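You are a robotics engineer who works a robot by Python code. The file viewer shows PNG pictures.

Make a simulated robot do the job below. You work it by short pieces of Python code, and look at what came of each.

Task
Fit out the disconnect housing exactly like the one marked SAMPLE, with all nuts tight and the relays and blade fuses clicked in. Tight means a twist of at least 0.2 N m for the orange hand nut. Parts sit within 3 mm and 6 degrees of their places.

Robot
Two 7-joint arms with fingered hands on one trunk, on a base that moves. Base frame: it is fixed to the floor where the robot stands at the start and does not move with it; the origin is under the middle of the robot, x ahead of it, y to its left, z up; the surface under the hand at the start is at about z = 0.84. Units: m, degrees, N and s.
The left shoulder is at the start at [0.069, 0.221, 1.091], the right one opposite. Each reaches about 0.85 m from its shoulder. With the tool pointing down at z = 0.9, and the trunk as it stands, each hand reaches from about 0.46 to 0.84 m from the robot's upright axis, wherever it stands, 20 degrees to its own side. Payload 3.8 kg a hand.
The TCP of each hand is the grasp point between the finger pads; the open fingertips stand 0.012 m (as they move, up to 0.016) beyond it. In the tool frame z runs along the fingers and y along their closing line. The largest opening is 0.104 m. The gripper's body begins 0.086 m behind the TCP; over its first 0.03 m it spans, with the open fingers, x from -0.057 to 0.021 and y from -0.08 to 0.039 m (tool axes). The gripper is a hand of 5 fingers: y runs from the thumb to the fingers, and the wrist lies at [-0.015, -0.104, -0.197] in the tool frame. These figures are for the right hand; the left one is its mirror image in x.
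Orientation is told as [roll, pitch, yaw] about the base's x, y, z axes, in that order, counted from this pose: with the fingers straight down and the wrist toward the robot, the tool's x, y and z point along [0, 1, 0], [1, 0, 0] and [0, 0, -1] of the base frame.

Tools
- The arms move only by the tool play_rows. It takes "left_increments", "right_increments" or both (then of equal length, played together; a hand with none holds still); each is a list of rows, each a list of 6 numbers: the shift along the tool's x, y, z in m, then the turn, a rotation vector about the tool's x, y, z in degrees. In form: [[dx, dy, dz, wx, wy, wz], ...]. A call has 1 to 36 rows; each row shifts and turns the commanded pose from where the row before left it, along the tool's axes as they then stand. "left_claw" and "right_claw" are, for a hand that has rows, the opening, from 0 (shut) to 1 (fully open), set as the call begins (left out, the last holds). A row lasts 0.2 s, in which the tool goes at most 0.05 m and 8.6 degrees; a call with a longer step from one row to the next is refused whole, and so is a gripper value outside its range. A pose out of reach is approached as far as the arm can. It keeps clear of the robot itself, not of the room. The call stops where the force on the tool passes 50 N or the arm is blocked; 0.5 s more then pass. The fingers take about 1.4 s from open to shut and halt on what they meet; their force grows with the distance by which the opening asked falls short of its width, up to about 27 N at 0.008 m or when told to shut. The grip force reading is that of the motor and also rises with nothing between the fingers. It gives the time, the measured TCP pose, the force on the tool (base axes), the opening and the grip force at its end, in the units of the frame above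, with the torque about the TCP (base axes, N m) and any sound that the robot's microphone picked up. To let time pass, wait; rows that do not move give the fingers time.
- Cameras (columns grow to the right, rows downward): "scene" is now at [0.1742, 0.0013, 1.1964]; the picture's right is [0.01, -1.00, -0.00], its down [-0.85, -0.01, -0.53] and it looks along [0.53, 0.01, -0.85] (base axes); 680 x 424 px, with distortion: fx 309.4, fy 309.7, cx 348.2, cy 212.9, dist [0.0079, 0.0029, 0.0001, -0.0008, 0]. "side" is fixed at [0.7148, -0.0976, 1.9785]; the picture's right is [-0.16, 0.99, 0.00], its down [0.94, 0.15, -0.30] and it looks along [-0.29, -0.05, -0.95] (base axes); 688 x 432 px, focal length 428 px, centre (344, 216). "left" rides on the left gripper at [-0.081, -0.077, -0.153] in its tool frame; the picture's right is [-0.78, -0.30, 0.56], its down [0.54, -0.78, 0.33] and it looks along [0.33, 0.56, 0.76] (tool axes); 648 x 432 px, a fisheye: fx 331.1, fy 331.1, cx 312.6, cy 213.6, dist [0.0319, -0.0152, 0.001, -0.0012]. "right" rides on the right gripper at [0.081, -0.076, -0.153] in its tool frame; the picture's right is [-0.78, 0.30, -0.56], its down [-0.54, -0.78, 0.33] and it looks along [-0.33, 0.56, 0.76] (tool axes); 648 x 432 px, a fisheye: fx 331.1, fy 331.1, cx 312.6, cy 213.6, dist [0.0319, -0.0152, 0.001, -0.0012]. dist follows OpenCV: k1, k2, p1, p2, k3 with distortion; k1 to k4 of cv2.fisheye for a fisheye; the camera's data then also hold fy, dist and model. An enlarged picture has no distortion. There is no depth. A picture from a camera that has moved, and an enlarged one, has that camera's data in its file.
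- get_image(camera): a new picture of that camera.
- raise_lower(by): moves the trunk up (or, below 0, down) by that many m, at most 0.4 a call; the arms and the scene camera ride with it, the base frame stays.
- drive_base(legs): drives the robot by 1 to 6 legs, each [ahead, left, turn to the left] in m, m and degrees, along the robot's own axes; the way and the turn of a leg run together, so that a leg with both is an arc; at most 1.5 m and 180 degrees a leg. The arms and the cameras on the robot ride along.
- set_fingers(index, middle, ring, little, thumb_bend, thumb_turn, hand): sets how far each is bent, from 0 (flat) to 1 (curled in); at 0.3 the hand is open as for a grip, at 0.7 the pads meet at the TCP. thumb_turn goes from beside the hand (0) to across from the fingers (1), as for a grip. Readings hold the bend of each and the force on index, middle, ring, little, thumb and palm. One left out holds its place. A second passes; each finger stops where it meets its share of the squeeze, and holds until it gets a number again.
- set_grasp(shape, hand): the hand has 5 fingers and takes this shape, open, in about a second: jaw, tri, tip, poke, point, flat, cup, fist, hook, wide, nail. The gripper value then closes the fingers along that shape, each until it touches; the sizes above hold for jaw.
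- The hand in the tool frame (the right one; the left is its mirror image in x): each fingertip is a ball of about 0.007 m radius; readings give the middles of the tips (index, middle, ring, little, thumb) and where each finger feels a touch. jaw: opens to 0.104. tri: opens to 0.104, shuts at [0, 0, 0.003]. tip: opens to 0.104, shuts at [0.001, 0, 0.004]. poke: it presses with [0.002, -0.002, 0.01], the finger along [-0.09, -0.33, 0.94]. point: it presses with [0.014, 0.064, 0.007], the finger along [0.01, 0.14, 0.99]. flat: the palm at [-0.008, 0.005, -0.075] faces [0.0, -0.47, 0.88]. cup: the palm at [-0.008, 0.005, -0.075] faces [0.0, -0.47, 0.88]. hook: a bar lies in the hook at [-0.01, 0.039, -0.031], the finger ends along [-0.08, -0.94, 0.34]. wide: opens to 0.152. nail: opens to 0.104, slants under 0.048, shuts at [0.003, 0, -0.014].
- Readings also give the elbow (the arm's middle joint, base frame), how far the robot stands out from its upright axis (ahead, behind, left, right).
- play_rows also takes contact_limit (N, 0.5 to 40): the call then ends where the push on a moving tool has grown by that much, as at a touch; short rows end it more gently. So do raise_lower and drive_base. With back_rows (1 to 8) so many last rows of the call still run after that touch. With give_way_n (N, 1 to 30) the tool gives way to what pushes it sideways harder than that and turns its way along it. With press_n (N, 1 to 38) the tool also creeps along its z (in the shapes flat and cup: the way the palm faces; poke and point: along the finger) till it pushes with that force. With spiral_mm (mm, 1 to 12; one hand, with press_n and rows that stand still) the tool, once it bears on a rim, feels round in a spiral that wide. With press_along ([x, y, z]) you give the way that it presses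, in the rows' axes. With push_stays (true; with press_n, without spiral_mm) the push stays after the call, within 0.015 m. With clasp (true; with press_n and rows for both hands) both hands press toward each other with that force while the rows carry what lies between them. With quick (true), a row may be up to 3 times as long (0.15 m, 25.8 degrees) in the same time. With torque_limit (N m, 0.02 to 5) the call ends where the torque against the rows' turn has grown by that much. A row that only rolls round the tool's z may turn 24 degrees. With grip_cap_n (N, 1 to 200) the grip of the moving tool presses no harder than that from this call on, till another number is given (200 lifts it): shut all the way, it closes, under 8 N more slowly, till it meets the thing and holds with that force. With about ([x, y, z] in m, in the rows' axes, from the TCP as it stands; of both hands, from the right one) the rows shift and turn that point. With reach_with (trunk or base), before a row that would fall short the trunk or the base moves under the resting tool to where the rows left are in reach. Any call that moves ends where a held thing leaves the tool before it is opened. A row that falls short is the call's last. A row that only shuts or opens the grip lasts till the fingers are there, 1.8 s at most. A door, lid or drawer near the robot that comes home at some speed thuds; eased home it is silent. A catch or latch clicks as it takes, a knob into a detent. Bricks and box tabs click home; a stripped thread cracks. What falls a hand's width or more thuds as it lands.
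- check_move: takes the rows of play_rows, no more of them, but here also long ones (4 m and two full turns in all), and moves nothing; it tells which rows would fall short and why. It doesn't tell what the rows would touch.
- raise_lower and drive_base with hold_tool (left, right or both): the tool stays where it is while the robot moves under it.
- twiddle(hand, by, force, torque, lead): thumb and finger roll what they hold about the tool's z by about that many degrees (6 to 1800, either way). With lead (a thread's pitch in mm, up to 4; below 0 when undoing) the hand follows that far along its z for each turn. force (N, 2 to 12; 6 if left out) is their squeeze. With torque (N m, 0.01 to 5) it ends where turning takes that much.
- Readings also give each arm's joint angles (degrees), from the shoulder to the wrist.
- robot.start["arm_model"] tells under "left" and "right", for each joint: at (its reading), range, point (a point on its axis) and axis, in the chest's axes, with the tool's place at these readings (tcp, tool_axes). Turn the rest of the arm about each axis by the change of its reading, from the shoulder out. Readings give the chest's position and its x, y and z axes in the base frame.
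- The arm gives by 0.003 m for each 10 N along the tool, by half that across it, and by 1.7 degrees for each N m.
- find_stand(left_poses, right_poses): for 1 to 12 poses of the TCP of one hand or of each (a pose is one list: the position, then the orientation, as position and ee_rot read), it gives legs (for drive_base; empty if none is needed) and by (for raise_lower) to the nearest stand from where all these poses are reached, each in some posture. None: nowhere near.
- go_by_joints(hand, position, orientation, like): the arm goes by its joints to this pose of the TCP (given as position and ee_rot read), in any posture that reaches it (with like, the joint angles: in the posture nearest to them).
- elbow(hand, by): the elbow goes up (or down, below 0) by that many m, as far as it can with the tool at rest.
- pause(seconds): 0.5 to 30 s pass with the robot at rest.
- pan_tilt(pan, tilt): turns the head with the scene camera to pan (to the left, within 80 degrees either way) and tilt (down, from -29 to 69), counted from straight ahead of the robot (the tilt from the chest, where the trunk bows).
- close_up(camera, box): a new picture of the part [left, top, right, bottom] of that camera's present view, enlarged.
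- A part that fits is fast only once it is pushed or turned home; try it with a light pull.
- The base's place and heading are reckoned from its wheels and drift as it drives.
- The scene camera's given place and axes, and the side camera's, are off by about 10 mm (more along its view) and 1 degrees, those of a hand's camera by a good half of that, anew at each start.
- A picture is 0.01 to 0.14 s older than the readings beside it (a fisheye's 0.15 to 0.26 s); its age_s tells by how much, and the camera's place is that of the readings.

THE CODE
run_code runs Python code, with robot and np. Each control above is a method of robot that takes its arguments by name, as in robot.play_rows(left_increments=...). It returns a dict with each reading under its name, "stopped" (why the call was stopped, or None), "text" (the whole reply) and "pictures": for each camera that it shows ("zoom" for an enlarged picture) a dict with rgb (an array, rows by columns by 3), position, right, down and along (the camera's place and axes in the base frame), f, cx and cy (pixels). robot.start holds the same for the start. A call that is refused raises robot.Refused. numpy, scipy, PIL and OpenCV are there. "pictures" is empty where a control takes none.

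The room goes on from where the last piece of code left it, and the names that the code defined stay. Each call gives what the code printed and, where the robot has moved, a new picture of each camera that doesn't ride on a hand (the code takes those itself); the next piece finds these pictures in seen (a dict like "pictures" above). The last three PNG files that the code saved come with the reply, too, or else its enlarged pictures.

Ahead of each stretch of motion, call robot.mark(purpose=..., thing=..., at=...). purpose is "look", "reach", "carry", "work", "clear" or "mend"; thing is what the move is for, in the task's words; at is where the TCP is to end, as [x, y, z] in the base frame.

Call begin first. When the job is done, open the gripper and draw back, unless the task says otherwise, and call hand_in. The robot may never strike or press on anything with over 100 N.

Request:
begin()

```text
The code runs in /workdir/runs/start0.
t: 0.0
left_position: [0.3771, 0.2096, 1.1835]
left_ee_rot: [0.0, -0.1, 0.1]
left_ft_force: [1.0, 0.3, -0.5]
left_ft_torque: [0.01, 0.0, 0.0]
left_width: 0.1035
left_gripper_force: 0.1
left_shape: jaw
left_bend: [0.3, 0.3, 0.3, 0.3, 0.3, 0.97]
left_finger forces: [0.0, 0.0, 0.0, 0.1, 0.1, 0.0]
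left_fingertips: [[-0.0063, 0.0574, 0.0026], [0.0118, 0.0592, 0.0038], [0.0281, 0.0596, -0.0006], [0.0434, 0.0573, -0.0194], [-0.0001, -0.059, 0.0016]]
left_joint angles: [16.8, 121.2, 45.5, 122.0, 116.8, -83.7, 50.5]
left_elbow: [0.0759, 0.4609, 1.2622]
right_position: [0.4687, -0.1639, 1.1556]
right_ee_rot: [0.0, 0.0, 0.0]
right_ft_force: [0.2, -0.6, -0.1]
right_ft_torque: [-0.01, 0.04, -0.01]
right_width: 0.1035
right_gripper_force: 0.0
right_shape: jaw
right_bend: [0.3, 0.3, 0.3, 0.3, 0.3, 0.97]
right_finger forces: [0.1, 0.0, 0.1, 0.0, 0.0, 0.0]
right_fingertips: [[0.0056, 0.058, 0.0031], [-0.011, 0.0597, 0.0041], [-0.0282, 0.0587, 0.0006], [-0.043, 0.0564, -0.019], [0.0006, -0.0587, 0.0016]]
right_joint angles: [107.5, 44.5, -47.6, 111.7, -104.8, 115.0, -124.4]
right_elbow: [0.2911, -0.4083, 1.1345]
trunk travel left (down, up): [-0.175, 0.281]
robot x, y, heading: [-0.0019, -0.0023, 0.0]
stands out: [0.545, 0.316, 0.538, 0.489]
chest position: [0.03, 0.0014, 1.0994]
chest axes: [[0.9785, 0.0, -0.2061], [0.0, 1.0, 0.0], [0.2061, 0.0, 0.9785]]
head pan, tilt: [0.7, 45.9]
at 0 s; pictures: scene, side
```

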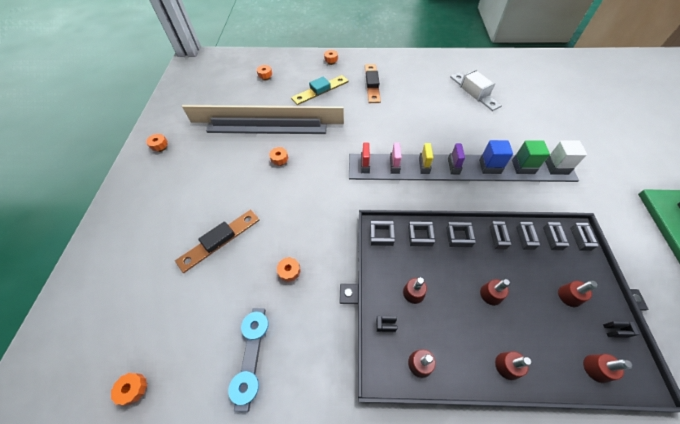

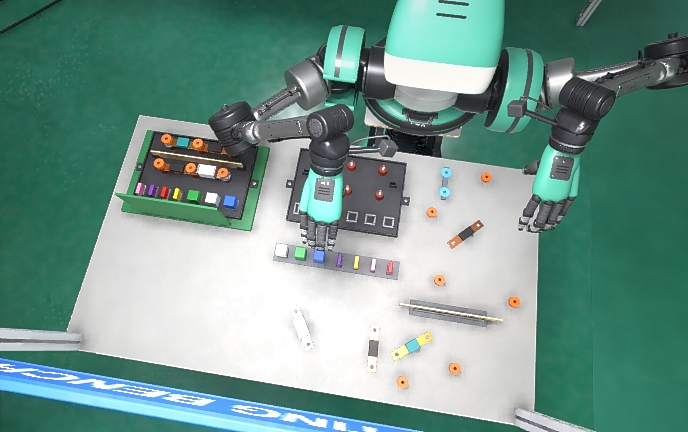

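```python
from PIL import Image
import cv2, json
def save(p,name):
    Image.fromarray(np.asarray(p['rgb']).astype(np.uint8)).save(name)
print(robot.start.keys())
print({k:(v if k!='rgb' else v.shape) for k,v in robot.start['pictures']['scene'].items()})
print({k:(v if k!='rgb' else v.shape) for k,v in robot.start['pictures']['side'].items()})
r=robot.close_up(camera='side',box=[110,120,280,240]); print(r['text']); p=r['pictures']['zoom']; print({k:(v if k!='rgb' else v.shape) for k,v in p.items()})
save(p,'a.png'); Z1=p
r=robot.close_up(camera='side',box=[265,135,425,295]); save(r['pictures']['zoom'],'b.png'); Z2=r['pictures']['zoom']
r=robot.close_up(camera='side',box=[350,280,540,400]); save(r['pictures']['zoom'],'c.png'); Z3=r['pictures']['zoom']
print(robot.start['arm_model'])
```

```text
dict_keys(['stopped', 'text', 't', 'left_position', 'left_ee_rot', 'left_ft_force', 'left_ft_torque', 'left_width', 'left_gripper_force', 'left_shape', 'left_bend', 'left_finger forces', 'left_fingertips', 'left_joint angles', 'left_elbow', 'right_position', 'right_ee_rot', 'right_ft_force', 'right_ft_torque', 'right_width', 'right_gripper_force', 'right_shape', 'right_bend', 'right_finger forces', 'right_fingertips', 'right_joint angles', 'right_elbow', 'trunk travel left (down, up)', 'robot x, y, heading', 'stands out', 'chest position', 'chest axes', 'head pan, tilt', 'pictures', 'arm_model'])
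{'position': array([0.1742, 0.0013, 1.1964]), 'right': array([ 0.0127, -0.9999, -0.0027]), 'down': array([-0.846 , -0.0094, -0.5331]), 'along': array([ 0.533 ,  0.009 , -0.8461]), 'f': 309.4, 'cx': 348.2, 'cy': 212.9, 'fy': 309.7, 'dist': array([ 0.0079,  0.0029,  0.0001, -0.0008,  0.    ]), 'model': 'radial', 'age_s': 0.041, 'rgb': (424, 680, 3)}
{'position': array([ 0.7148, -0.0976,  1.9785]), 'right': array([-0.1592,  0.9872,  0.    ]), 'down': array([ 0.9422,  0.1519, -0.2985]), 'along': array([-0.2947, -0.0475, -0.9544]), 'f': 428.4, 'cx': 344.0, 'cy': 216.0, 'age_s': 0.031, 'rgb': (432, 688, 3)}
3.60 times; it has an f, cx and cy of its own
{'position': array([ 0.7148, -0.0976,  1.9785]), 'right': array([-0.1592,  0.9872,  0.    ]), 'down': array([ 0.9422,  0.1519, -0.2985]), 'along': array([-0.2947, -0.0475, -0.9544]), 'f': 1542.4, 'cx': 880.4, 'cy': 345.6, 'age_s': 0.031, 'rgb': (432, 688, 3)}
{'left': {'at': [16.76, 121.17, 45.46, 121.97, 116.75, -83.67, 50.49], 'range': [[-66.0, 170.0], [-23.0, 147.0], [-147.0, 147.0], [2.0, 144.0], [-164.0, 164.0], [-115.0, 115.0], [-172.0, 172.0]], 'point': [[0.0397, 0.1521, 0.0002], [0.0397, 0.2211, 0.0002], [0.0266, 0.296, 0.0436], [0.0107, 0.46, 0.1682], [0.0672, 0.3953, 0.2354], [0.1786, 0.2245, 0.3257], [0.22, 0.2245, 0.2895]], 'axis': [[0.0, -1.0, 0.0], [0.9574, 0.0, 0.2886], [0.1494, -0.8556, -0.4956], [0.8556, 0.3631, -0.3689], [-0.4995, 0.766, -0.4046], [-0.5063, -0.6371, -0.5812], [-0.7538, -0.0004, 0.6571]], 'slides': [False, False, False, False, False, False, False], 'tcp': [0.3215, 0.2095, 0.1542], 'tool_axes': [[-0.0011, 1.0, -0.0006], [0.9784, 0.0012, 0.2065], [0.2065, -0.0004, -0.9784]]}, 'right': {'at': [107.49, 44.53, -47.57, 111.69, -104.8, 114.96, -124.41], 'range': [[-66.0, 170.0], [-23.0, 147.0], [-147.0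, 147.0], [2.0, 144.0], [-164.0, 164.0], [-115.0, 115.0], [-172.0, 172.0]], 'point': [[0.0397, -0.1521, 0.0002], [0.0397, -0.2211, 0.0002], [0.0993, -0.2826, 0.019], [0.2468, -0.4104, 0.0864], [0.2707, -0.3454, 0.1707], [0.2749, -0.1785, 0.3186], [0.3163, -0.1785, 0.2825]], 'axis': [[0.0, -1.0, 0.0], [0.3007, 0.0, -0.9537], [0.6798, -0.7013, 0.2143], [-0.6733, -0.481, 0.5616], [0.0189, 0.7481, 0.6633], [-0.5427, 0.5649, -0.6216], [0.7533, 0.0, -0.6576]], 'slides': [False, False, False, False, False, False, False], 'tcp': [0.4177, -0.1635, 0.1471], 'tool_axes': [[-0.0002, 1.0, -0.0002], [0.9786, 0.0002, 0.2059], [0.2059, -0.0001, -0.9786]]}}
at 0 s; pictures: a.png, b.png, c.png
```

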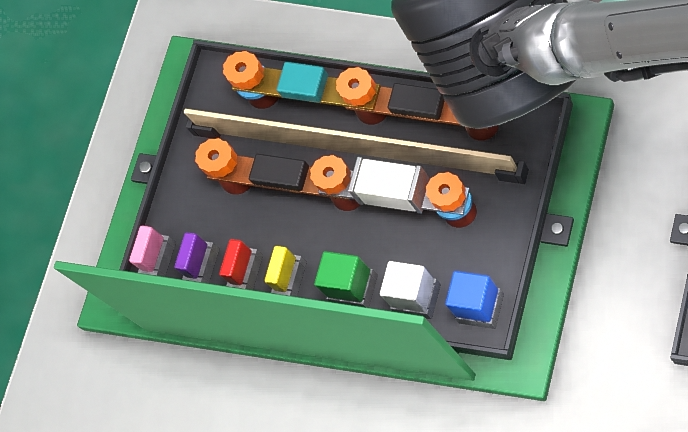

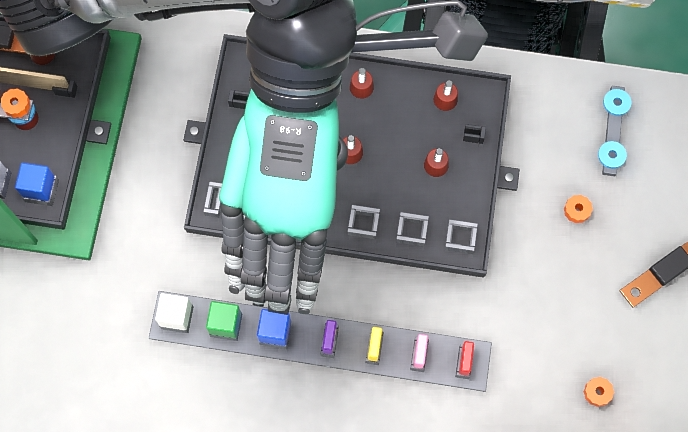

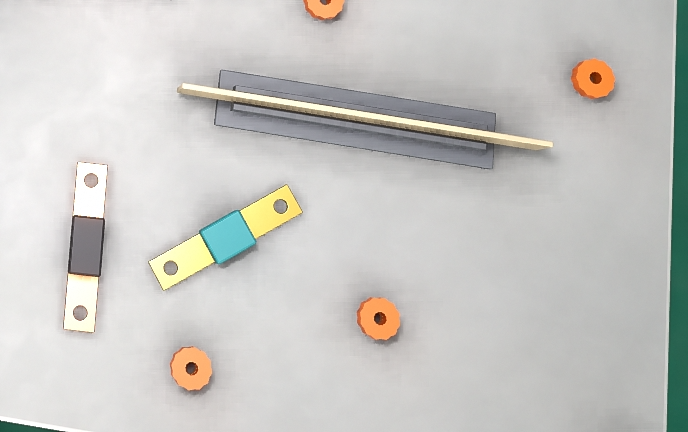

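```python
def cu(cam,box,name=None):
    r=robot.close_up(camera=cam,box=box); p=r['pictures']['zoom']
    if name: save(p,name)
    return p
A1=cu('side',[135,125,215,185],'a.png')
A2=cu('side',[170,130,260,200],'b.png')
A3=cu('side',[130,160,245,225],'c.png')
```

```text
at 0 s; pictures: a.png, b.png, c.png
```

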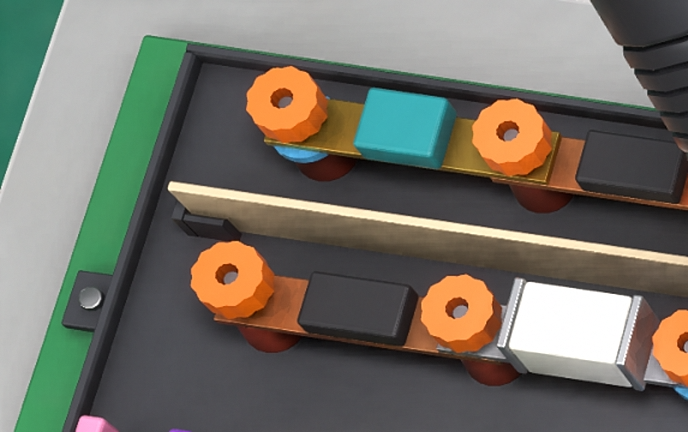

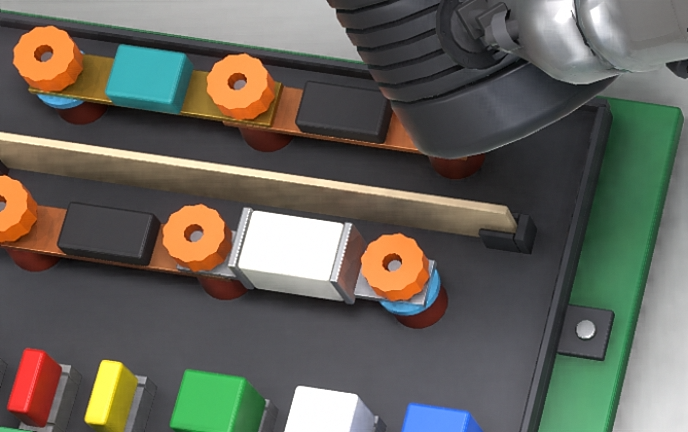

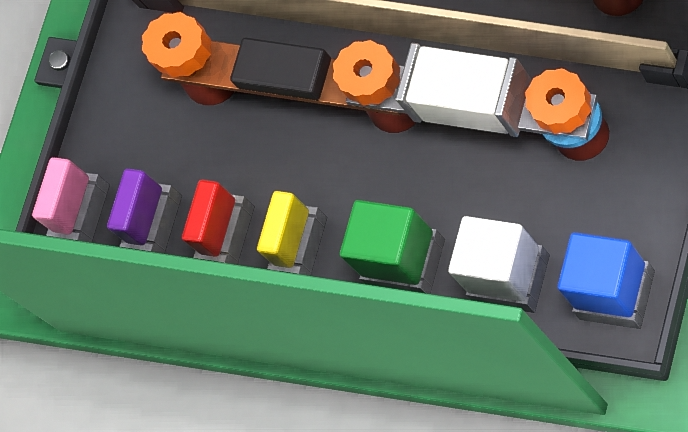

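```python
B1=cu('scene',[335,195,680,424],'a.png')
B2=cu('scene',[340,125,600,200],'b.png')
B3=cu('scene',[100,200,340,424],'c.png')
```

```text
at 0 s; pictures: a.png, b.png, c.png
```

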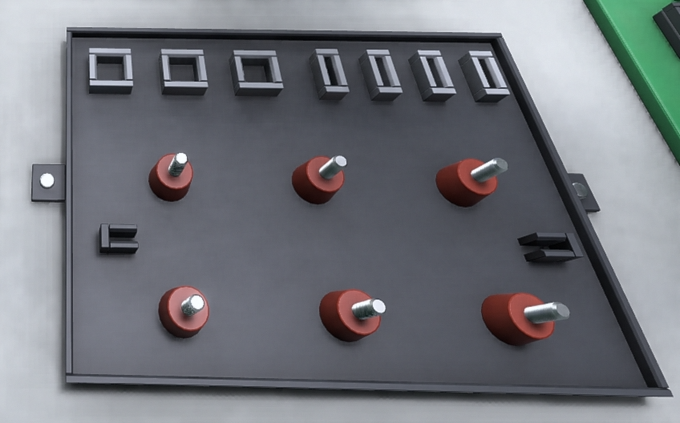

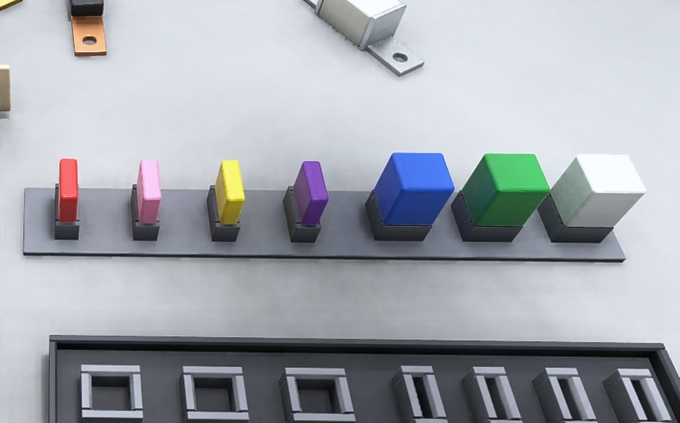

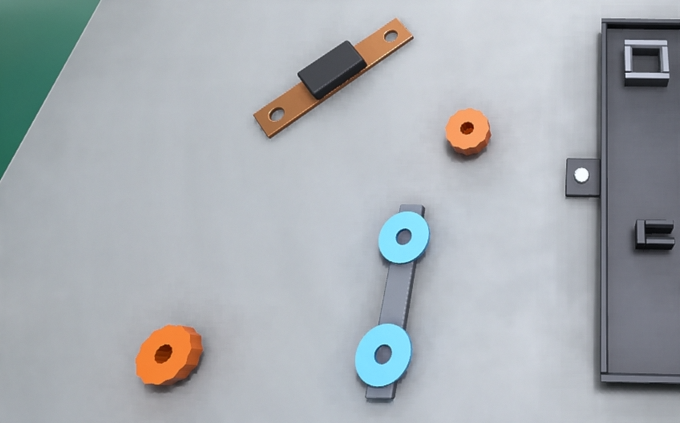

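```python
import time
L0=robot.get_image(camera='left'); R0=robot.get_image(camera='right')
print(L0['text']); print(L0.keys())
L0=L0['pictures']['left']; R0=R0['pictures']['right']
print({k:(v if k!='rgb' else v.shape) for k,v in L0.items()})
print({k:(v if k!='rgb' else v.shape) for k,v in R0.items()})
save(L0,'a.png'); save(R0,'b.png')
B4=cu('scene',[130,35,390,180],'c.png')
import os; print(os.getcwd(), os.listdir('.'))
```

```text
taken
dict_keys(['stopped', 'text', 'taken', 'pictures'])
{'position': array([0.302 , 0.1266, 1.3372]), 'right': array([-0.2963, -0.776 , -0.5567]), 'down': array([-0.7773,  0.5346, -0.3316]), 'along': array([ 0.555 ,  0.3344, -0.7616]), 'f': 331.1, 'cx': 312.6, 'cy': 213.6, 'fy': 331.1, 'dist': array([ 0.0319, -0.0152,  0.001 , -0.0012]), 'model': 'fisheye', 'age_s': 0.168, 'rgb': (432, 648, 3)}
{'position': array([ 0.3922, -0.0825,  1.3093]), 'right': array([ 0.2954, -0.7765,  0.5567]), 'down': array([-0.777 , -0.5343, -0.3329]), 'along': array([ 0.5559, -0.3341, -0.7612]), 'f': 331.1, 'cx': 312.6, 'cy': 213.6, 'fy': 331.1, 'dist': array([ 0.0319, -0.0152,  0.001 , -0.0012]), 'model': 'fisheye', 'age_s': 0.21, 'rgb': (432, 648, 3)}
/workdir/runs/start0 ['now.json', '.link', '.new', 'a.png', '.mark', 'c.png', '.shown', 'printed.txt', 'pics', 'b.png']
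at 0 s; pictures: a.png, b.png, c.png
```

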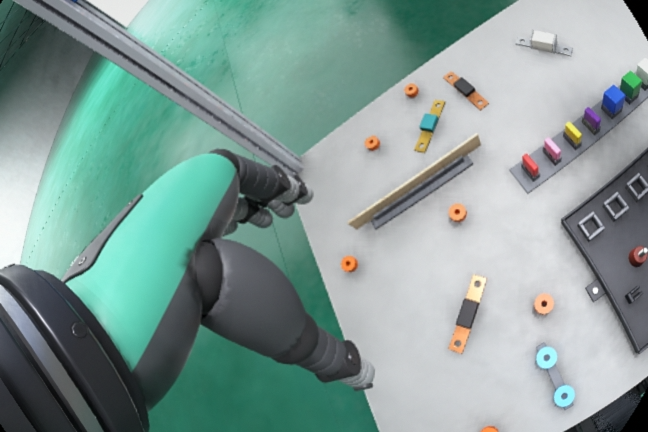

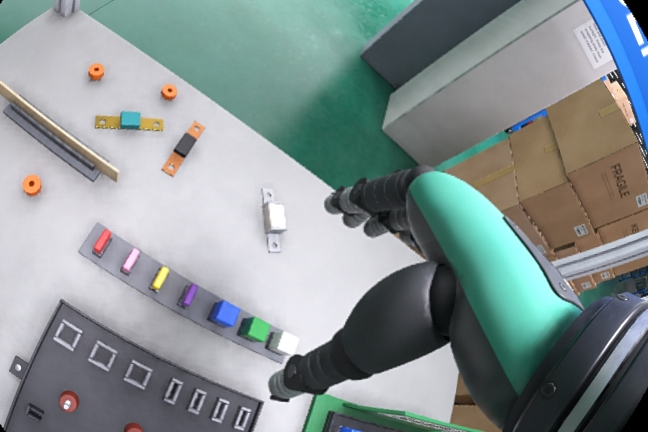

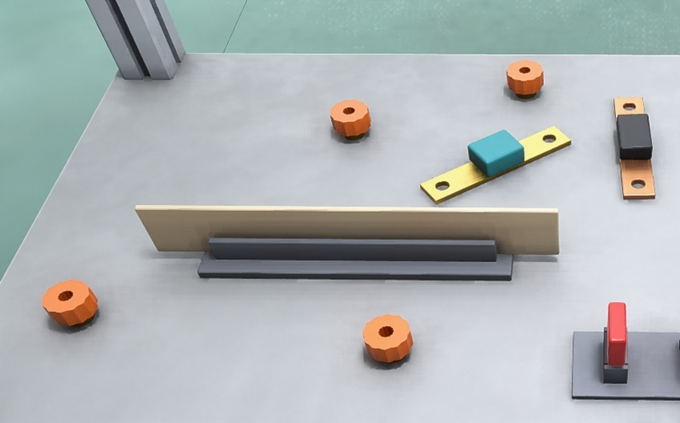

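```python
from scipy.spatial.transform import Rotation as Rot
from scipy.optimize import least_squares
np.set_printoptions(precision=4,suppress=True,linewidth=160)
def camR(p):
    R=np.stack([p['right'],p['down'],p['along']],1).astype(float)
    U,S,Vt=np.linalg.svd(R); return U@Vt
def pix2cam(p,uv):
    uv=np.asarray(uv,float).reshape(-1,1,2)
    K=np.array([[p['f'],0,p['cx']],[0,p.get('fy',p['f']),p['cy']],[0,0,1]],float)
    m=p.get('model')
    if m=='fisheye': n=cv2.fisheye.undistortPoints(uv,K,np.asarray(p['dist'],float)[:4])
    elif m=='radial': n=cv2.undistortPoints(uv,K,np.asarray(p['dist'],float))
    else: n=(uv-[p['cx'],p['cy']])/[p['f'],p.get('fy',p['f'])]
    n=n.reshape(-1,2); d=np.c_[n,np.ones(len(n))]
    return d/np.linalg.norm(d,axis=1,keepdims=True)
def cam2pix(p,X):
    X=np.asarray(X,float).reshape(-1,3)
    m=p.get('model'); x=X[:,:2]/X[:,2:3]
    if m=='fisheye':
        r=np.linalg.norm(x,axis=1)+1e-12; th=np.arctan(r); k=p['dist']
        thd=th*(1+k[0]*th**2+k[1]*th**4+k[2]*th**6+k[3]*th**8); x=x*(thd/r)[:,None]
    elif m=='radial':
        k1,k2,p1,p2,k3=p['dist']; r2=(x**2).sum(1); a=1+k1*r2+k2*r2**2+k3*r2**3
        x=np.c_[x[:,0]*a+2*p1*x[:,0]*x[:,1]+p2*(r2+2*x[:,0]**2), x[:,1]*a+p1*(r2+2*x[:,1]**2)+2*p2*x[:,0]*x[:,1]]
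    return x*[p['f'],p.get('fy',p['f'])]+[p['cx'],p['cy']]
def onz0(p,uv,z):
    d=pix2cam(p,uv)@camR(p).T; o=np.asarray(p['position'])
    return o+d*((z-o[2])/d[:,2])[:,None]
C1=cu('scene',[105,355,175,420],'a.png')
C2=cu('scene',[200,300,300,420],'b.png')
C3=cu('scene',[245,40,365,110],'c.png')
print({k:(v if k!='rgb' else v.shape) for k,v in C3.items()})
```

```text
{'position': array([0.1742, 0.0013, 1.1964]), 'right': array([ 0.0127, -0.9999, -0.0027]), 'down': array([-0.846 , -0.0094, -0.5331]), 'along': array([ 0.533 ,  0.009 , -0.8461]), 'f': 1756.1, 'cx': 584.2, 'cy': 991.5, 'age_s': 0.041, 'rgb': (423, 680, 3)}
at 0 s; pictures: a.png, b.png, c.png
```

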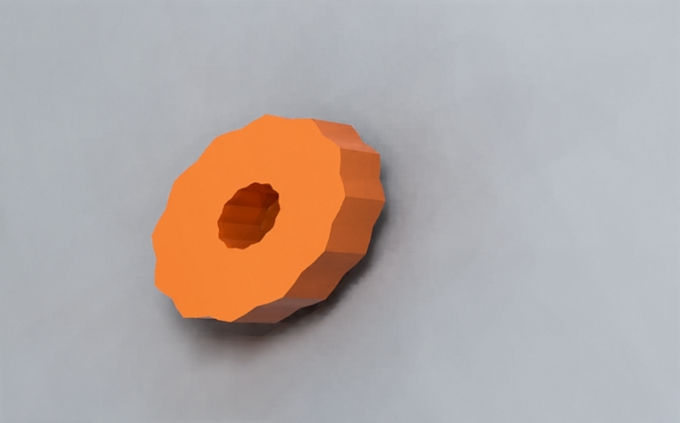

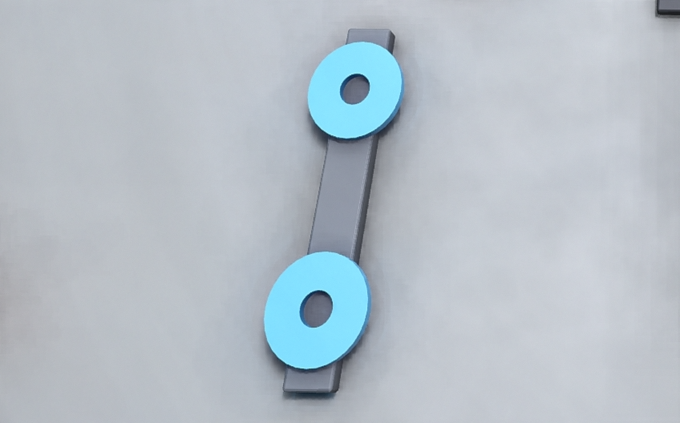

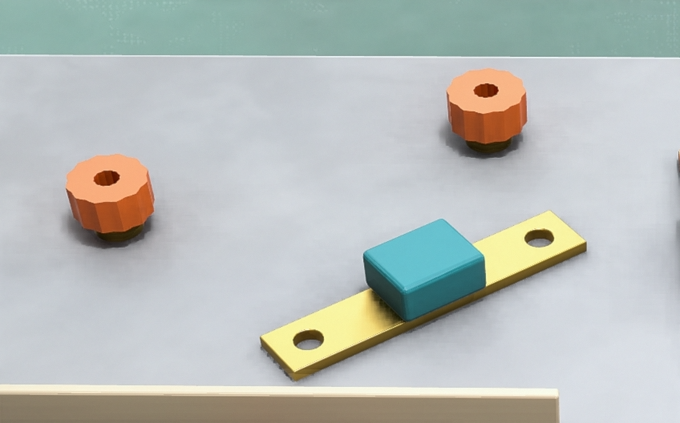

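```python
import pickle
SZ={'scene':(680,424),'side':(688,432),'left':(648,432),'right':(648,432)}
def tiles(cam,region=None,zoom=5.0,ov=0.2):
    W,H=SZ[cam]; w,h=W/zoom,H/zoom
    if region is None: region=[0,0,W,H]
    x0,y0,x1,y1=region
    nx=max(1,int(np.ceil((x1-x0-w)/(w*(1-ov))))+1); ny=max(1,int(np.ceil((y1-y0-h)/(h*(1-ov))))+1)
    out=[]
    for y in np.linspace(y0,max(y0,y1-h),ny):
        for x in np.linspace(x0,max(x0,x1-w),nx):
            out.append(cu(cam,[int(x),int(y),int(min(W,x+w)),int(min(H,y+h))]))
    return out
t0=time.time()
V={}
V['scene0']=dict(cam='scene',tiles=tiles('scene',[100,35,680,424]),full=robot.start['pictures']['scene'])
print(time.time()-t0,len(V['scene0']['tiles']))
V['side0']=dict(cam='side',tiles=tiles('side',[110,120,545,405],zoom=6),full=robot.start['pictures']['side'])
print(time.time()-t0,len(V['side0']['tiles']))
p=cu('left',[480,260,600,340],'a.png'); print({k:(v if k!='rgb' else v.shape) for k,v in p.items()})
sc=robot.start['pictures']['scene']
for n,uv,z in [('nutA',(128,389),.86),('nutB',(288,268),.86),('nutC',(278,154),.86),('nutD',(157,141),.86),('nutE',(264,71),.86),('nutF',(331,56),.86),('w1',(243,388),.85),('w2',(254,325),.85),('hBL',(357,403),.85),('hTL',(360,211),.85),('hTR',(594,213),.85),('white',(477,85),.85),('red',(366,148),.88),('relw',(572,148),.88)]:
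    print(n,onz0(sc,uv,z))
```

```text
19.9245867729187 36
30.535115242004395 25
{'position': array([0.302 , 0.1266, 1.3372]), 'right': array([-0.2963, -0.776 , -0.5567]), 'down': array([-0.7773,  0.5346, -0.3316]), 'along': array([ 0.555 ,  0.3344, -0.7616]), 'f': 949.2, 'cx': -524.8, 'cy': -6.7, 'age_s': 0.168, 'rgb': (648, 648, 3)}
nutA [[0.1882 0.2094 0.86  ]]
nutB [[0.3102 0.0735 0.86  ]]
nutC [[0.4865 0.1086 0.86  ]]
nutD [[0.5103 0.2932 0.86  ]]
nutE [[0.6863 0.1603 0.86  ]]
nutF [[0.7344 0.0416 0.86  ]]
w1 [[0.1901 0.1047 0.85  ]]
w2 [[0.2489 0.1045 0.85  ]]
hBL [[ 0.1789 -0.0062  0.85  ]]
hTL [[ 0.3956 -0.0106  0.85  ]]
hTR [[ 0.3959 -0.318   0.85  ]]
white [[ 0.6638 -0.221   0.85  ]]
red [[ 0.4805 -0.0188  0.88  ]]
relw [[ 0.4829 -0.3035  0.88  ]]
at 0 s; pictures: a.png
```

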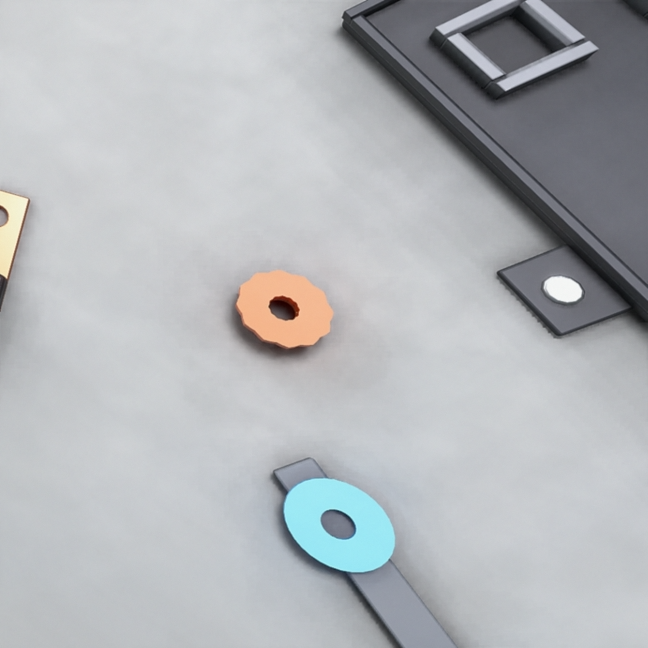

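```python
V['left0']=dict(cam='left',tiles=tiles('left',[320,20,648,432],zoom=4.5),full=L0)
V['right0']=dict(cam='right',tiles=tiles('right',[0,50,330,432],zoom=4.5),full=R0)
print([(round(t['f']),t['rgb'].shape[:2]) for t in V['left0']['tiles']])
def proj(p,X,corr=None):
    R,o=campose(p,corr)
    return cam2pix(p,(np.asarray(X,float).reshape(-1,3)-o)@R)
def campose(p,corr=None):
    R=camR(p); o=np.asarray(p['position'],float)
    if corr is not None:
        o=o+R@corr[:3]; R=R@Rot.from_rotvec(corr[3:6]).as_matrix()
    return R,o
CORR={c:np.zeros(6) for c in SZ}
def besttile(v,X):
    best=None
    for t in v['tiles']:
        R,o=campose(t,CORR[v['cam']])
        if ((np.asarray(X)-o)@R)[2]<=0: continue
        u=proj(t,X,CORR[v['cam']])[0]; H,W=t['rgb'].shape[:2]
        m=min(u[0],W-u[0],u[1],H-u[1])/t['f']
        if best is None or m>best[0]: best=(m,t,u)
    return best
def mosaic(v,X,half=0.03,n=240):
    # virtual pinhole picture aimed at X, from the tiles; nominal camera pose kept
    t0=v['tiles'][0]; R0_=camR(t0); Rc,oc=campose(t0,CORR[v['cam']])
    d=(np.asarray(X,float)-oc)@Rc; dist=np.linalg.norm(d); z=d/dist
    up=Rc.T@np.array([1.0,0,0.0]); y=-(up-z*(up@z)); y/=np.linalg.norm(y); x=np.cross(y,z)
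    Q=np.stack([x,y,z],1)
    nw,nh=(n,n) if np.isscalar(n) else n
    f=(nw/2)/(half/dist)
    uu,vv=np.meshgrid(np.arange(nw),np.arange(nh))
    D=np.stack([(uu-nw/2)/f,(vv-nh/2)/f,np.ones_like(uu,float)],-1).reshape(-1,3)@Q.T
    img=np.zeros((nh*nw,3)); bm=np.full(nh*nw,-1e9)
    for t in v['tiles']:
        u=cam2pix(t,D); H,W=t['rgb'].shape[:2]
        m=np.minimum(np.minimum(u[:,0],W-1-u[:,0]),np.minimum(u[:,1],H-1-u[:,1])); m[D[:,2]<=0]=-1
        s=(m>0)&(m/t['f']>bm)
        if not s.any(): continue
        w=cv2.remap(t['rgb'],u[:,0].reshape(nh,nw).astype(np.float32),u[:,1].reshape(nh,nw).astype(np.float32),cv2.INTER_CUBIC).reshape(-1,3)
        img[s]=w[s]; bm[s]=(m/t['f'])[s]
    return dict(rgb=img.reshape(nh,nw,3).astype(np.uint8),Q=Q,f=f,cx=nw/2,cy=nh/2,R=R0_,o=np.asarray(t0['position'],float),cam=v['cam'])
def mray(m,uv):  # ray in the real camera's axes
    d=m['Q']@np.array([(uv[0]-m['cx'])/m['f'],(uv[1]-m['cy'])/m['f'],1.0]); return d/np.linalg.norm(d)
def mpose(m,corr=None):
    c=CORR[m['cam']] if corr is None else corr
    return m['R']@Rot.from_rotvec(c[3:6]).as_matrix(), m['o']+m['R']@c[:3]
def mproj(m,X):
    R,o=mpose(m); d=((np.asarray(X,float).reshape(-1,3)-o)@R)@m['Q']
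    return d[:,:2]/d[:,2:]*m['f']+[m['cx'],m['cy']]
def monz(m,uv,z):
    R,o=mpose(m); d=R@mray(m,uv); return o+d*(z-o[2])/d[2]
def grid(ims,nc):
    h=max(i.shape[0] for i in ims); w=max(i.shape[1] for i in ims); nr=(len(ims)+nc-1)//nc
    G=np.zeros((nr*h,nc*w,3),np.uint8)
    for k,i in enumerate(ims): G[k//nc*h:k//nc*h+i.shape[0],k%nc*w:k%nc*w+i.shape[1]]=i
    return G
def sv(a,n): Image.fromarray(np.ascontiguousarray(a)).save(n)
P0=dict(nutA=[.1882,.2094,.86],nutB=[.3102,.0735,.86],nutC=[.4865,.1086,.86],nutD=[.5103,.2932,.86],nutE=[.6863,.1603,.86],nutF=[.7344,.0416,.86],w1=[.19,.1047,.85],w2=[.2489,.1045,.85])
ims=[]
for vn in ['scene0','side0','left0','right0']:
    for k in P0: ims.append(mosaic(V[vn],P0[k],0.05,160)['rgb'])
sv(grid(ims,8),'a.png')
pickle.dump(V,open('V0.pkl','wb'))
```

```text
[(1219, (648, 648)), (900, (648, 648)), (359, (648, 648)), (1313, (648, 648)), (1014, (648, 648)), (615, (648, 648)), (1370, (648, 648)), (1091, (648, 648)), (691, (648, 648)), (1352, (648, 648)), (1067, (648, 648)), (667, (648, 648)), (1282, (648, 648)), (976, (648, 648)), (577, (648, 648)), (1171, (648, 648)), (845, (648, 648)), (379, (648, 648))]
at 0 s; pictures: a.png
```

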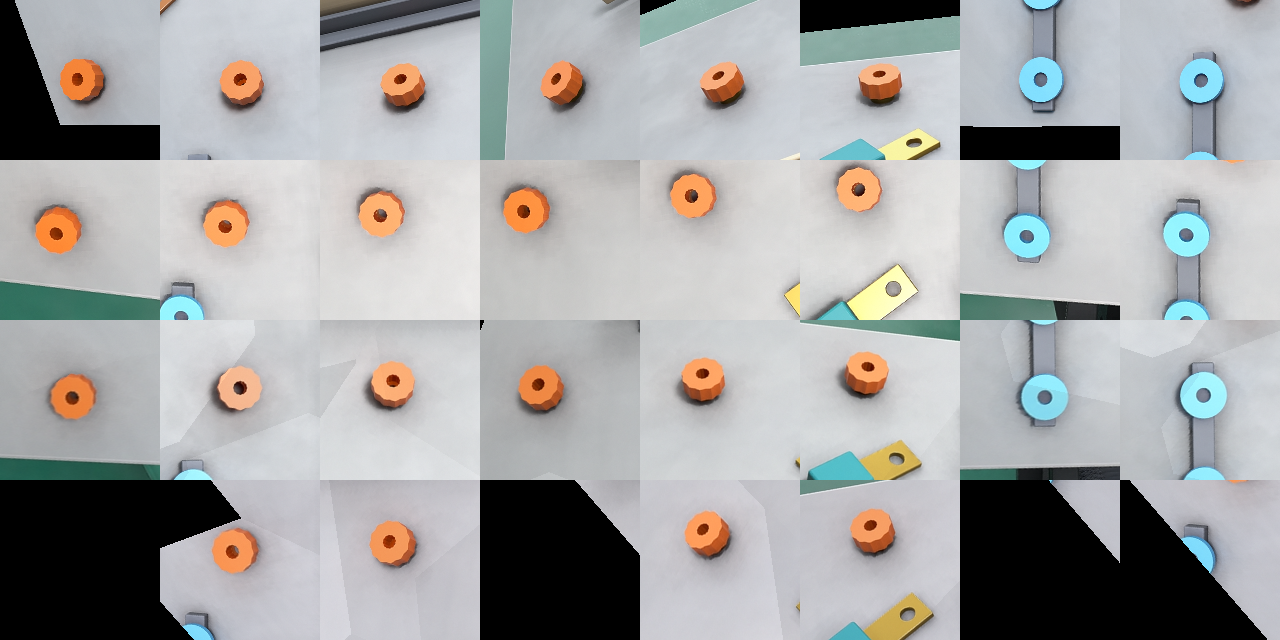

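```python
from scipy import ndimage as ndi
def ortho(v,X,half=0.02,res=0.0002,halfy=None):
    # top view on the plane z=X[2]; up=+x, right=-y
    X=np.asarray(X,float); hy=half if halfy is None else halfy
    nh=int(round(2*half/res)); nw=int(round(2*hy/res))
    uu,vv=np.meshgrid(np.arange(nw),np.arange(nh))
    P=np.stack([X[0]-(vv-nh/2)*res,X[1]-(uu-nw/2)*res,np.full(uu.shape,X[2])],-1).reshape(-1,3)
    R,o=campose(v['tiles'][0],CORR[v['cam']]); D=(P-o)@R
    img=np.zeros((nh*nw,3)); bm=np.full(nh*nw,-1e9)
    cand=[]
    for t in v['tiles']:
        u=cam2pix(t,D); H,W=t['rgb'].shape[:2]
        m=np.minimum(np.minimum(u[:,0],W-1-u[:,0]),np.minimum(u[:,1],H-1-u[:,1])); m[D[:,2]<=0]=-1
        if (m>0).any(): cand.append(((m>0).mean()+1e-5*t['f']/100,t,u,m))
    cand.sort(key=lambda c:-c[0]); done=np.zeros(nh*nw,bool)
    for _,t,u,m in cand:
        s=(m>0)&~done
        if not s.any(): continue
        w=cv2.remap(t['rgb'],u[:,0].reshape(nh,nw).astype(np.float32),u[:,1].reshape(nh,nw).astype(np.float32),cv2.INTER_CUBIC).reshape(-1,3)
        img[s]=w[s]; done|=s
    return dict(rgb=img.reshape(nh,nw,3).astype(np.uint8),X=X,res=res,nw=nw,nh=nh,R=R,o=o,ok=done.reshape(nh,nw))
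def o2w(O,uv): return np.array([O['X'][0]-(uv[1]-O['nh']/2)*O['res'],O['X'][1]-(uv[0]-O['nw']/2)*O['res'],O['X'][2]])
def w2o(O,P): return np.array([O['nw']/2-(P[1]-O['X'][1])/O['res'],O['nh']/2-(P[0]-O['X'][0])/O['res']])
def circ(v,X,r0,r1,search=0.004,res=0.00015):
    O=ortho(v,X,search+r1+0.002,res)
    if O['ok'].mean()<0.7: return None
    I=cv2.GaussianBlur(O['rgb'].astype(np.float32),(0,0),1.5)
    gx=cv2.Sobel(I,cv2.CV_32F,1,0,ksize=3)/8; gy=cv2.Sobel(I,cv2.CV_32F,0,1,ksize=3)/8
    ok=cv2.erode(O['ok'].astype(np.uint8),np.ones((11,11)))>0; gx[~ok]=0; gy[~ok]=0
    an=np.linspace(0,2*np.pi,48,endpoint=False); c=O['nw']/2; s=int(search/res)
    Gs=[np.minimum(np.linalg.norm(gx*np.cos(a)+gy*np.sin(a),axis=2),8)-0.5*np.minimum(np.linalg.norm(-gx*np.sin(a)+gy*np.cos(a),axis=2),8) for a in an]
    best=(-1e9,)
    ci=int(c)
    for r in np.arange(r0/res,r1/res+.1,1.0):
        S=0
        for a,G in zip(an,Gs):
            dx,dy=int(round(r*np.cos(a))),int(round(r*np.sin(a)))
            S=S+G[ci+dy-s:ci+dy+s+1,ci+dx-s:ci+dx+s+1]
        k=np.unravel_index(S.argmax(),S.shape)
        if S[k]>best[0]: best=(S[k],ci-s+k[1],ci-s+k[0],r)
    sc_,u,w,r=best
    an=np.linspace(0,2*np.pi,96,endpoint=False)
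    for it in range(2):
        rr=r+np.arange(-4,4.01,0.25); pts=[]
        for a in an:
            xs=u+rr*np.cos(a); ys=w+rr*np.sin(a)
            g=np.sqrt(sum((ndi.map_coordinates(gx[...,k],[ys,xs],order=1)*np.cos(a)+ndi.map_coordinates(gy[...,k],[ys,xs],order=1)*np.sin(a))**2 for k in range(3)))
            if g.max()>1.0: wgt=np.maximum(g-0.7*g.max(),0); q=(wgt*rr).sum()/wgt.sum(); pts.append([u+q*np.cos(a),w+q*np.sin(a)])
        pts=np.array(pts)
        if len(pts)<10: break
        u,w,r=least_squares(lambda q:np.linalg.norm(pts-q[:2],axis=1)-q[2],[u,w,r],loss='cauchy',f_scale=1.0).x
    P=o2w(O,(u,w)); d=(P-O['o'])@O['R']
    im=O['rgb'].copy(); cv2.circle(im,(int(u*16),int(w*16)),int(r*16),(0,255,0),1,cv2.LINE_AA,4)
    k=int((r1+0.003)/res); im=cv2.getRectSubPix(im,(2*k,2*k),(float(u),float(w)))
    return dict(P=P,r=r*res,ray=d/np.linalg.norm(d),score=sc_/48,im=cv2.resize(im,(110,110),interpolation=cv2.INTER_AREA))
for n,uv,z in [('cA1',(185,261),.843),('cA2',(248,218),.843),('t1',(301,98),.843),('t2',(339,80),.843),('cB1',(375,97),.843),('cB2',(371,68),.843),('wh1',(459,78),.843),('wh2',(492,104),.843),('scL',(348,293),.848)]:
    P0[n]=onz0(sc,uv,z)[0]
FR={k:(0.003,0.005) for k in P0}; FR['w1']=FR['w2']=(0.012,0.016)
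OBS={}
ims=[]
for vn in ['scene0','side0','left0','right0']:
    for k in P0:
        X=np.array(P0[k],float)
        if vn=='side0': X=X+[0.004+(X[0]-0.19)*0.05,0.014,0]
        if vn=='left0': X=X+[0.002+(X[0]-0.19)*0.03,0.006,0]
        if vn=='right0': X=X+[0.005+(X[0]-0.19)*0.05,0.006,0]
        c=circ(V[vn],X,*FR[k],search=0.012)
        if c is None: ims.append(np.zeros((110,110,3),np.uint8)); continue
        OBS[(vn,k)]=c; im=c['im'].copy(); cv2.putText(im,k,(2,12),0,0.45,(255,0,255),1); ims.append(im)
        print(vn,k,c['P'],round(c['r']*1000,2),round(c['score'],1))
    ims+= [np.zeros((110,110,3),np.uint8)]*(18-len(P0))
sv(grid(ims,9),'a.png')
```

```text
scene0 nutA [0.1889 0.2118 0.86  ] 4.16 6.6
scene0 nutB [0.3108 0.0737 0.86  ] 4.15 6.5
scene0 nutC [0.4877 0.1087 0.86  ] 4.12 6.2
scene0 nutD [0.5133 0.2969 0.86  ] 4.1 6.3
scene0 nutE [0.6924 0.1618 0.86  ] 4.07 6.3
scene0 nutF [0.7424 0.0424 0.86  ] 4.07 6.3
scene0 w1 [0.1906 0.1047 0.85  ] 14.07 7.6
scene0 w2 [0.2489 0.1042 0.85  ] 14.07 7.6
scene0 cA1 [0.326  0.2021 0.843 ] 4.85 7.1
scene0 cA2 [0.3861 0.139  0.843 ] 4.82 7.0
scene0 t1 [0.6353 0.0939 0.843 ] 4.81 6.7
scene0 t2 [0.6872 0.0235 0.843 ] 4.79 6.5
scene0 cB1 [ 0.6383 -0.0374  0.843 ] 4.84 6.8
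scene0 cB2 [ 0.7254 -0.0337  0.843 ] 4.77 6.8
scene0 wh1 [ 0.6976 -0.1964  0.843 ] 4.79 6.9
scene0 wh2 [ 0.6229 -0.2416  0.843 ] 4.85 6.8
scene0 scL [0.2866 0.0037 0.848 ] 4.17 7.1
side0 nutA [0.1909 0.2252 0.86  ] 4.27 6.0
side0 nutB [0.3189 0.0832 0.86  ] 4.28 6.1
side0 nutC [0.5019 0.1214 0.86  ] 4.27 5.7
side0 nutD [0.5273 0.3177 0.86  ] 4.27 6.1
side0 nutE [0.7141 0.179  0.86  ] 4.28 6.1
side0 nutF [0.7664 0.0556 0.86  ] 4.27 6.1
side0 w1 [0.1919 0.1134 0.85  ] 14.49 7.1
side0 w2 [0.2519 0.1136 0.85  ] 14.5 7.0
side0 cA1 [0.3308 0.2158 0.843 ] 4.73 6.8
side0 cA2 [0.3936 0.1508 0.843 ] 4.88 6.8
side0 t1 [0.6504 0.1072 0.843 ] 5.03 7.0
side0 t2 [0.704  0.0355 0.843 ] 5.09 6.8
side0 cB1 [ 0.654  -0.0277  0.843 ] 5.11 6.5
side0 cB2 [ 0.7435 -0.0229  0.843 ] 5.11 6.8
side0 wh1 [ 0.7156 -0.1897  0.843 ] 5.0 6.5
side0 wh2 [ 0.6392 -0.2365  0.843 ] 5.03 6.4
side0 scL [0.2934 0.0105 0.848 ] 4.4 6.4
left0 nutA [0.1894 0.2146 0.86  ] 4.3 6.7
left0 nutB [0.3181 0.0737 0.86  ] 4.28 6.5
left0 nutC [0.4997 0.1132 0.86  ] 4.25 6.4
left0 nutD [0.5233 0.3082 0.86  ] 4.23 6.8
left0 nutE [0.709  0.1718 0.86  ] 4.2 6.7
left0 nutF [0.7621 0.0497 0.86  ] 4.19 6.8
left0 w1 [0.1919 0.102  0.85  ] 14.6 7.6
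left0 w2 [0.2521 0.1026 0.85  ] 14.55 7.6
left0 cA1 [0.3301 0.2053 0.843 ] 5.08 7.2
left0 cA2 [0.3929 0.1414 0.843 ] 5.13 7.0
left0 t1 [0.649  0.0995 0.843 ] 4.92 6.9
left0 t2 [0.7031 0.0283 0.843 ] 4.92 6.8
left0 cB1 [ 0.6544 -0.0353  0.843 ] 4.88 7.1
left0 cB2 [ 0.7431 -0.0296  0.843 ] 4.92 6.9
left0 wh1 [ 0.7174 -0.1972  0.843 ] 4.92 7.0
left0 wh2 [ 0.6419 -0.2452  0.843 ] 4.93 7.1
left0 scL [0.2934 0.0003 0.848 ] 4.28 7.0
right0 nutB [0.3154 0.0789 0.86  ] 4.32 6.8
right0 nutC [0.4991 0.1162 0.86  ] 4.33 6.1
right0 nutE [0.713  0.1732 0.86  ] 4.31 6.5
right0 nutF [0.7638 0.0483 0.86  ] 4.29 6.7
right0 t1 [0.6497 0.1017 0.843 ] 5.01 6.9
right0 t2 [0.7041 0.028  0.843 ] 3.71 3.9
right0 cB1 [ 0.6532 -0.0341  0.843 ] 3.86 3.0
right0 cB2 [ 0.7488 -0.0235  0.843 ] 5.0 3.7
right0 wh1 [ 0.7118 -0.197   0.843 ] 4.97 5.3
right0 wh2 [ 0.6355 -0.2424  0.843 ] 4.03 3.5
right0 scL [0.2897 0.0063 0.848 ] 4.28 6.9
at 0 s; pictures: a.png
```

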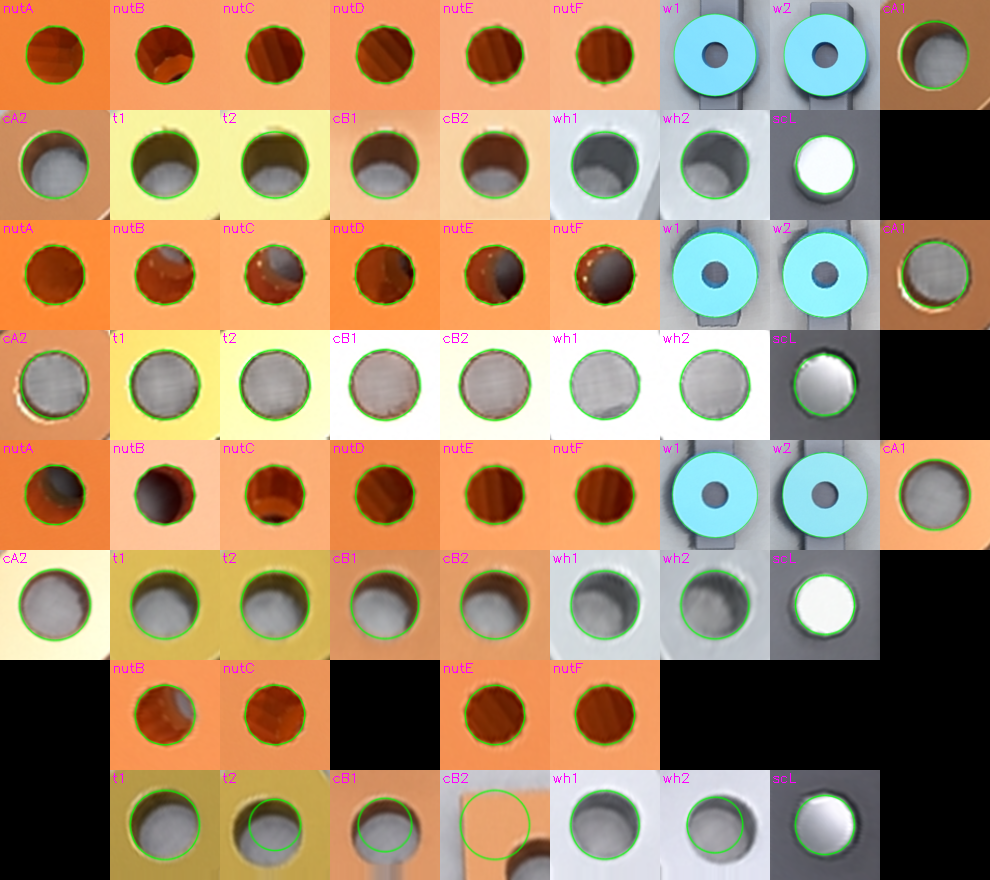

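```python
for k in ['t2','cB1','cB2','wh2']: OBS.pop(('right0',k))
PTS={k:np.array(v,float) for k,v in P0.items()}
GRP={}
for k in PTS:
    if k.startswith('nut'): GRP[k]='nut'
    elif k in('w1','w2'): GRP[k]='w'
    elif k[:2] in('cA','cB','t1','t2','wh'): GRP[k]='link'
CAMS=['scene','side','left','right']
EXTRA=[]   # extra residual functions of (pts,corr)
def adjust(verbose=True,posesig=(0.0004,0.0010)):
    names=[k for k in PTS if any(o[1]==k for o in OBS)]
    views=sorted({o[0] for o in OBS}); groups=sorted({GRP[k] for k in names if k in GRP})
    obs=list(OBS.items())
    nomin={vn:campose(V[vn]['tiles'][0]) for vn in views}
    def unpack(x):
        i=0; C={}
        for c in CAMS: C[c]=x[i:i+6]; i+=6
        W={}
        for vn in views: W[vn]=x[i:i+6]; i+=6
        P={}
        for k in names: P[k]=x[i:i+3]; i+=3
        G={g:x[i+j] for j,g in enumerate(groups)}
        return C,W,P,G
    def res(x,detail=False):
        C,W,P,G=unpack(x); r=[]; det={}
        for c in CAMS:
            s=(0.007,0.007,0.010,0.012,0.012,0.012) if c in('scene','side') else (0.004,0.004,0.005,0.007,0.007,0.007)
            r+=list(C[c]/s)
        pose={}
        for vn in views:
            r+=list(W[vn]/([posesig[0]]*3+[posesig[1]]*3))
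            c=C[V[vn]['cam']]+W[vn]; R,o=nomin[vn]
            pose[vn]=(R@Rot.from_rotvec(c[3:]).as_matrix(),o+R@c[:3])
        for (vn,k),ob in obs:
            R,o=pose[vn]; d=(P[k]-o)@R; e=d-ob['ray']*(d@ob['ray']); det[(vn,k)]=np.linalg.norm(e)
            r+=list(e/ob.get('sig',0.00015))
        for k in names:
            if k in GRP: r.append((P[k][2]-G[GRP[k]])/0.0001)
            r+=list((P[k]-PTS[k])/0.2)
        for f in EXTRA: r+=list(f(P,C))
        return det if detail else np.array(r)
    x0=np.concatenate([CORR[c] for c in CAMS]+[np.zeros(6*len(views))]+[PTS[k] for k in names]+[[np.mean([PTS[k][2] for k in names if GRP.get(k)==g]) for g in groups]])
    s=least_squares(res,x0,loss='soft_l1',f_scale=2.0,x_scale=0.001)
    C,W,P,G=unpack(s.x); det=res(s.x,True)
    for c in CAMS: CORR[c]=C[c].copy()
    for k in names: PTS[k]=P[k].copy()
    cov=np.linalg.pinv(s.jac.T@s.jac); _,_,Ps,_=unpack(np.sqrt(np.diag(cov)))
    if verbose:
        for c in CAMS: print(c,(C[c][:3]*1000).round(1),np.degrees(C[c][3:]).round(2))
        print({g:round(v,4) for g,v in G.items()}); print('rms mm',1000*np.sqrt(np.mean(np.square(list(det.values())))),'worst',[(k,round(v*1000,2)) for k,v in sorted(det.items(),key=lambda a:-a[1])[:5]])
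        print('sig',names[0],Ps[names[0]]*1000)
    return W
adjust()
for vn in ['scene0','side0','left0','right0']:
    for k in P0:
        c=circ(V[vn],PTS[k],*FR[k],search=0.002)
        if c is not None and c['score']>4.5: OBS[(vn,k)]=c
adjust()
for k in PTS: print(k,PTS[k],[round(OBS[(vn,k)]['r']*1000,2) for vn in V if (vn,k) in OBS])
for a,b in [('cA1','cA2'),('cB1','cB2'),('t1','t2'),('wh1','wh2'),('w1','w2')]: print(a,np.linalg.norm(PTS[a]-PTS[b]))
```

```text
scene [ 3.  -6.6 -6.8] [ 0.04 -0.54 -0.3 ]
side [-4.6 -2.9 -0. ] [-0.05 -0.11  0.12]
left [ 1.3  3.  -1.2] [ 0.46 -0.34  0.43]
right [-1.6 -2.9  2.3] [-0.01  0.28 -0.48]
{'link': np.float64(0.8428), 'nut': np.float64(0.857), 'w': np.float64(0.851)}
rms mm 0.06288310321098918 worst [(('side0', 'cA2'), np.float64(0.22)), (('left0', 'cA2'), np.float64(0.15)), (('side0', 'cA1'), np.float64(0.14)), (('right0', 'nutE'), np.float64(0.1)), (('scene0', 't1'), np.float64(0.1))]
sig nutA [3.5917 3.6589 6.491 ]
scene [ 3.2 -6.6 -6.8] [ 0.04 -0.52 -0.3 ]
side [-3.5 -2.4  0.1] [-0.01 -0.17  0.14]
left [ 1.6  2.6 -1.3] [ 0.44 -0.32  0.43]
right [-1.8 -2.9  2.1] [-0.04  0.32 -0.49]
{'link': np.float64(0.843), 'nut': np.float64(0.8572), 'w': np.float64(0.8514)}
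rms mm 0.09899188347714294 worst [(('left0', 'nutB'), np.float64(0.58)), (('scene0', 'nutB'), np.float64(0.21)), (('side0', 'nutB'), np.float64(0.13)), (('left0', 'nutC'), np.float64(0.13)), (('side0', 'cA1'), np.float64(0.12))]
sig nutA [3.5622 3.6516 6.4512]
nutA [0.1896 0.2186 0.8572] [np.float64(4.33), np.float64(4.28), np.float64(4.31)]
nutB [0.3174 0.0764 0.8572] [np.float64(4.32), np.float64(4.29), np.float64(3.58), np.float64(4.32)]
nutC [0.5008 0.1143 0.8572] [np.float64(4.29), np.float64(4.28), np.float64(4.3), np.float64(4.32)]
nutD [0.5268 0.3109 0.8572] [np.float64(4.29), np.float64(4.28), np.float64(4.29)]
nutE [0.7136 0.1717 0.8572] [np.float64(4.24), np.float64(4.29), np.float64(4.26), np.float64(4.29)]
nutF [0.7658 0.048  0.8572] [np.float64(4.23), np.float64(4.29), np.float64(4.25), np.float64(4.29)]
w1 [0.1923 0.1059 0.8514] [np.float64(14.44), np.float64(14.47), np.float64(14.51)]
w2 [0.2521 0.106  0.8514] [np.float64(14.44), np.float64(14.48), np.float64(14.47)]
cA1 [0.3308 0.2081 0.843 ] [np.float64(5.01), np.float64(4.72), np.float64(5.08)]
cA2 [0.393  0.1435 0.843 ] [np.float64(4.97), np.float64(5.02), np.float64(5.13)]
t1 [0.6497 0.0994 0.843 ] [np.float64(4.96), np.float64(5.06), np.float64(4.95), np.float64(4.98)]
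t2 [0.7033 0.0276 0.843 ] [np.float64(4.94), np.float64(5.09), np.float64(4.94), np.float64(4.95)]
cB1 [ 0.6533 -0.0355  0.843 ] [np.float64(4.97), np.float64(5.12), np.float64(4.9), np.float64(4.98)]
cB2 [ 0.7428 -0.0308  0.843 ] [np.float64(4.91), np.float64(5.08), np.float64(4.93), np.float64(4.98)]
wh1 [ 0.7146 -0.1977  0.843 ] [np.float64(4.9), np.float64(5.01), np.float64(4.93), np.float64(4.96)]
wh2 [ 0.6381 -0.2444  0.843 ] [np.float64(4.96), np.float64(5.03), np.float64(4.92), np.float64(5.01)]
scL [0.2923 0.0033 0.8468] [np.float64(4.31), np.float64(4.4), np.float64(4.28), np.float64(4.32)]
cA1 0.08970992383205366
cB1 0.08961299652822206
t1 0.08961363549621787
wh1 0.08962510303388103
w1 0.059811447504489884
at 0 s; pictures: none, as the robot has not moved
```

```python
OBS.pop(('left0','nutB'))
def lab(m,step=50):
    im=m['rgb'].copy()
    return im
for i,vn in enumerate(['scene0','side0','right0']):
    O=ortho(V[vn],[0.345,-0.165,0.86],0.185,0.0004,0.19)
    sv(O['rgb'],'abc'[i]+'.png')
```

```text
at 0 s; pictures: a.png, b.png, c.png
```

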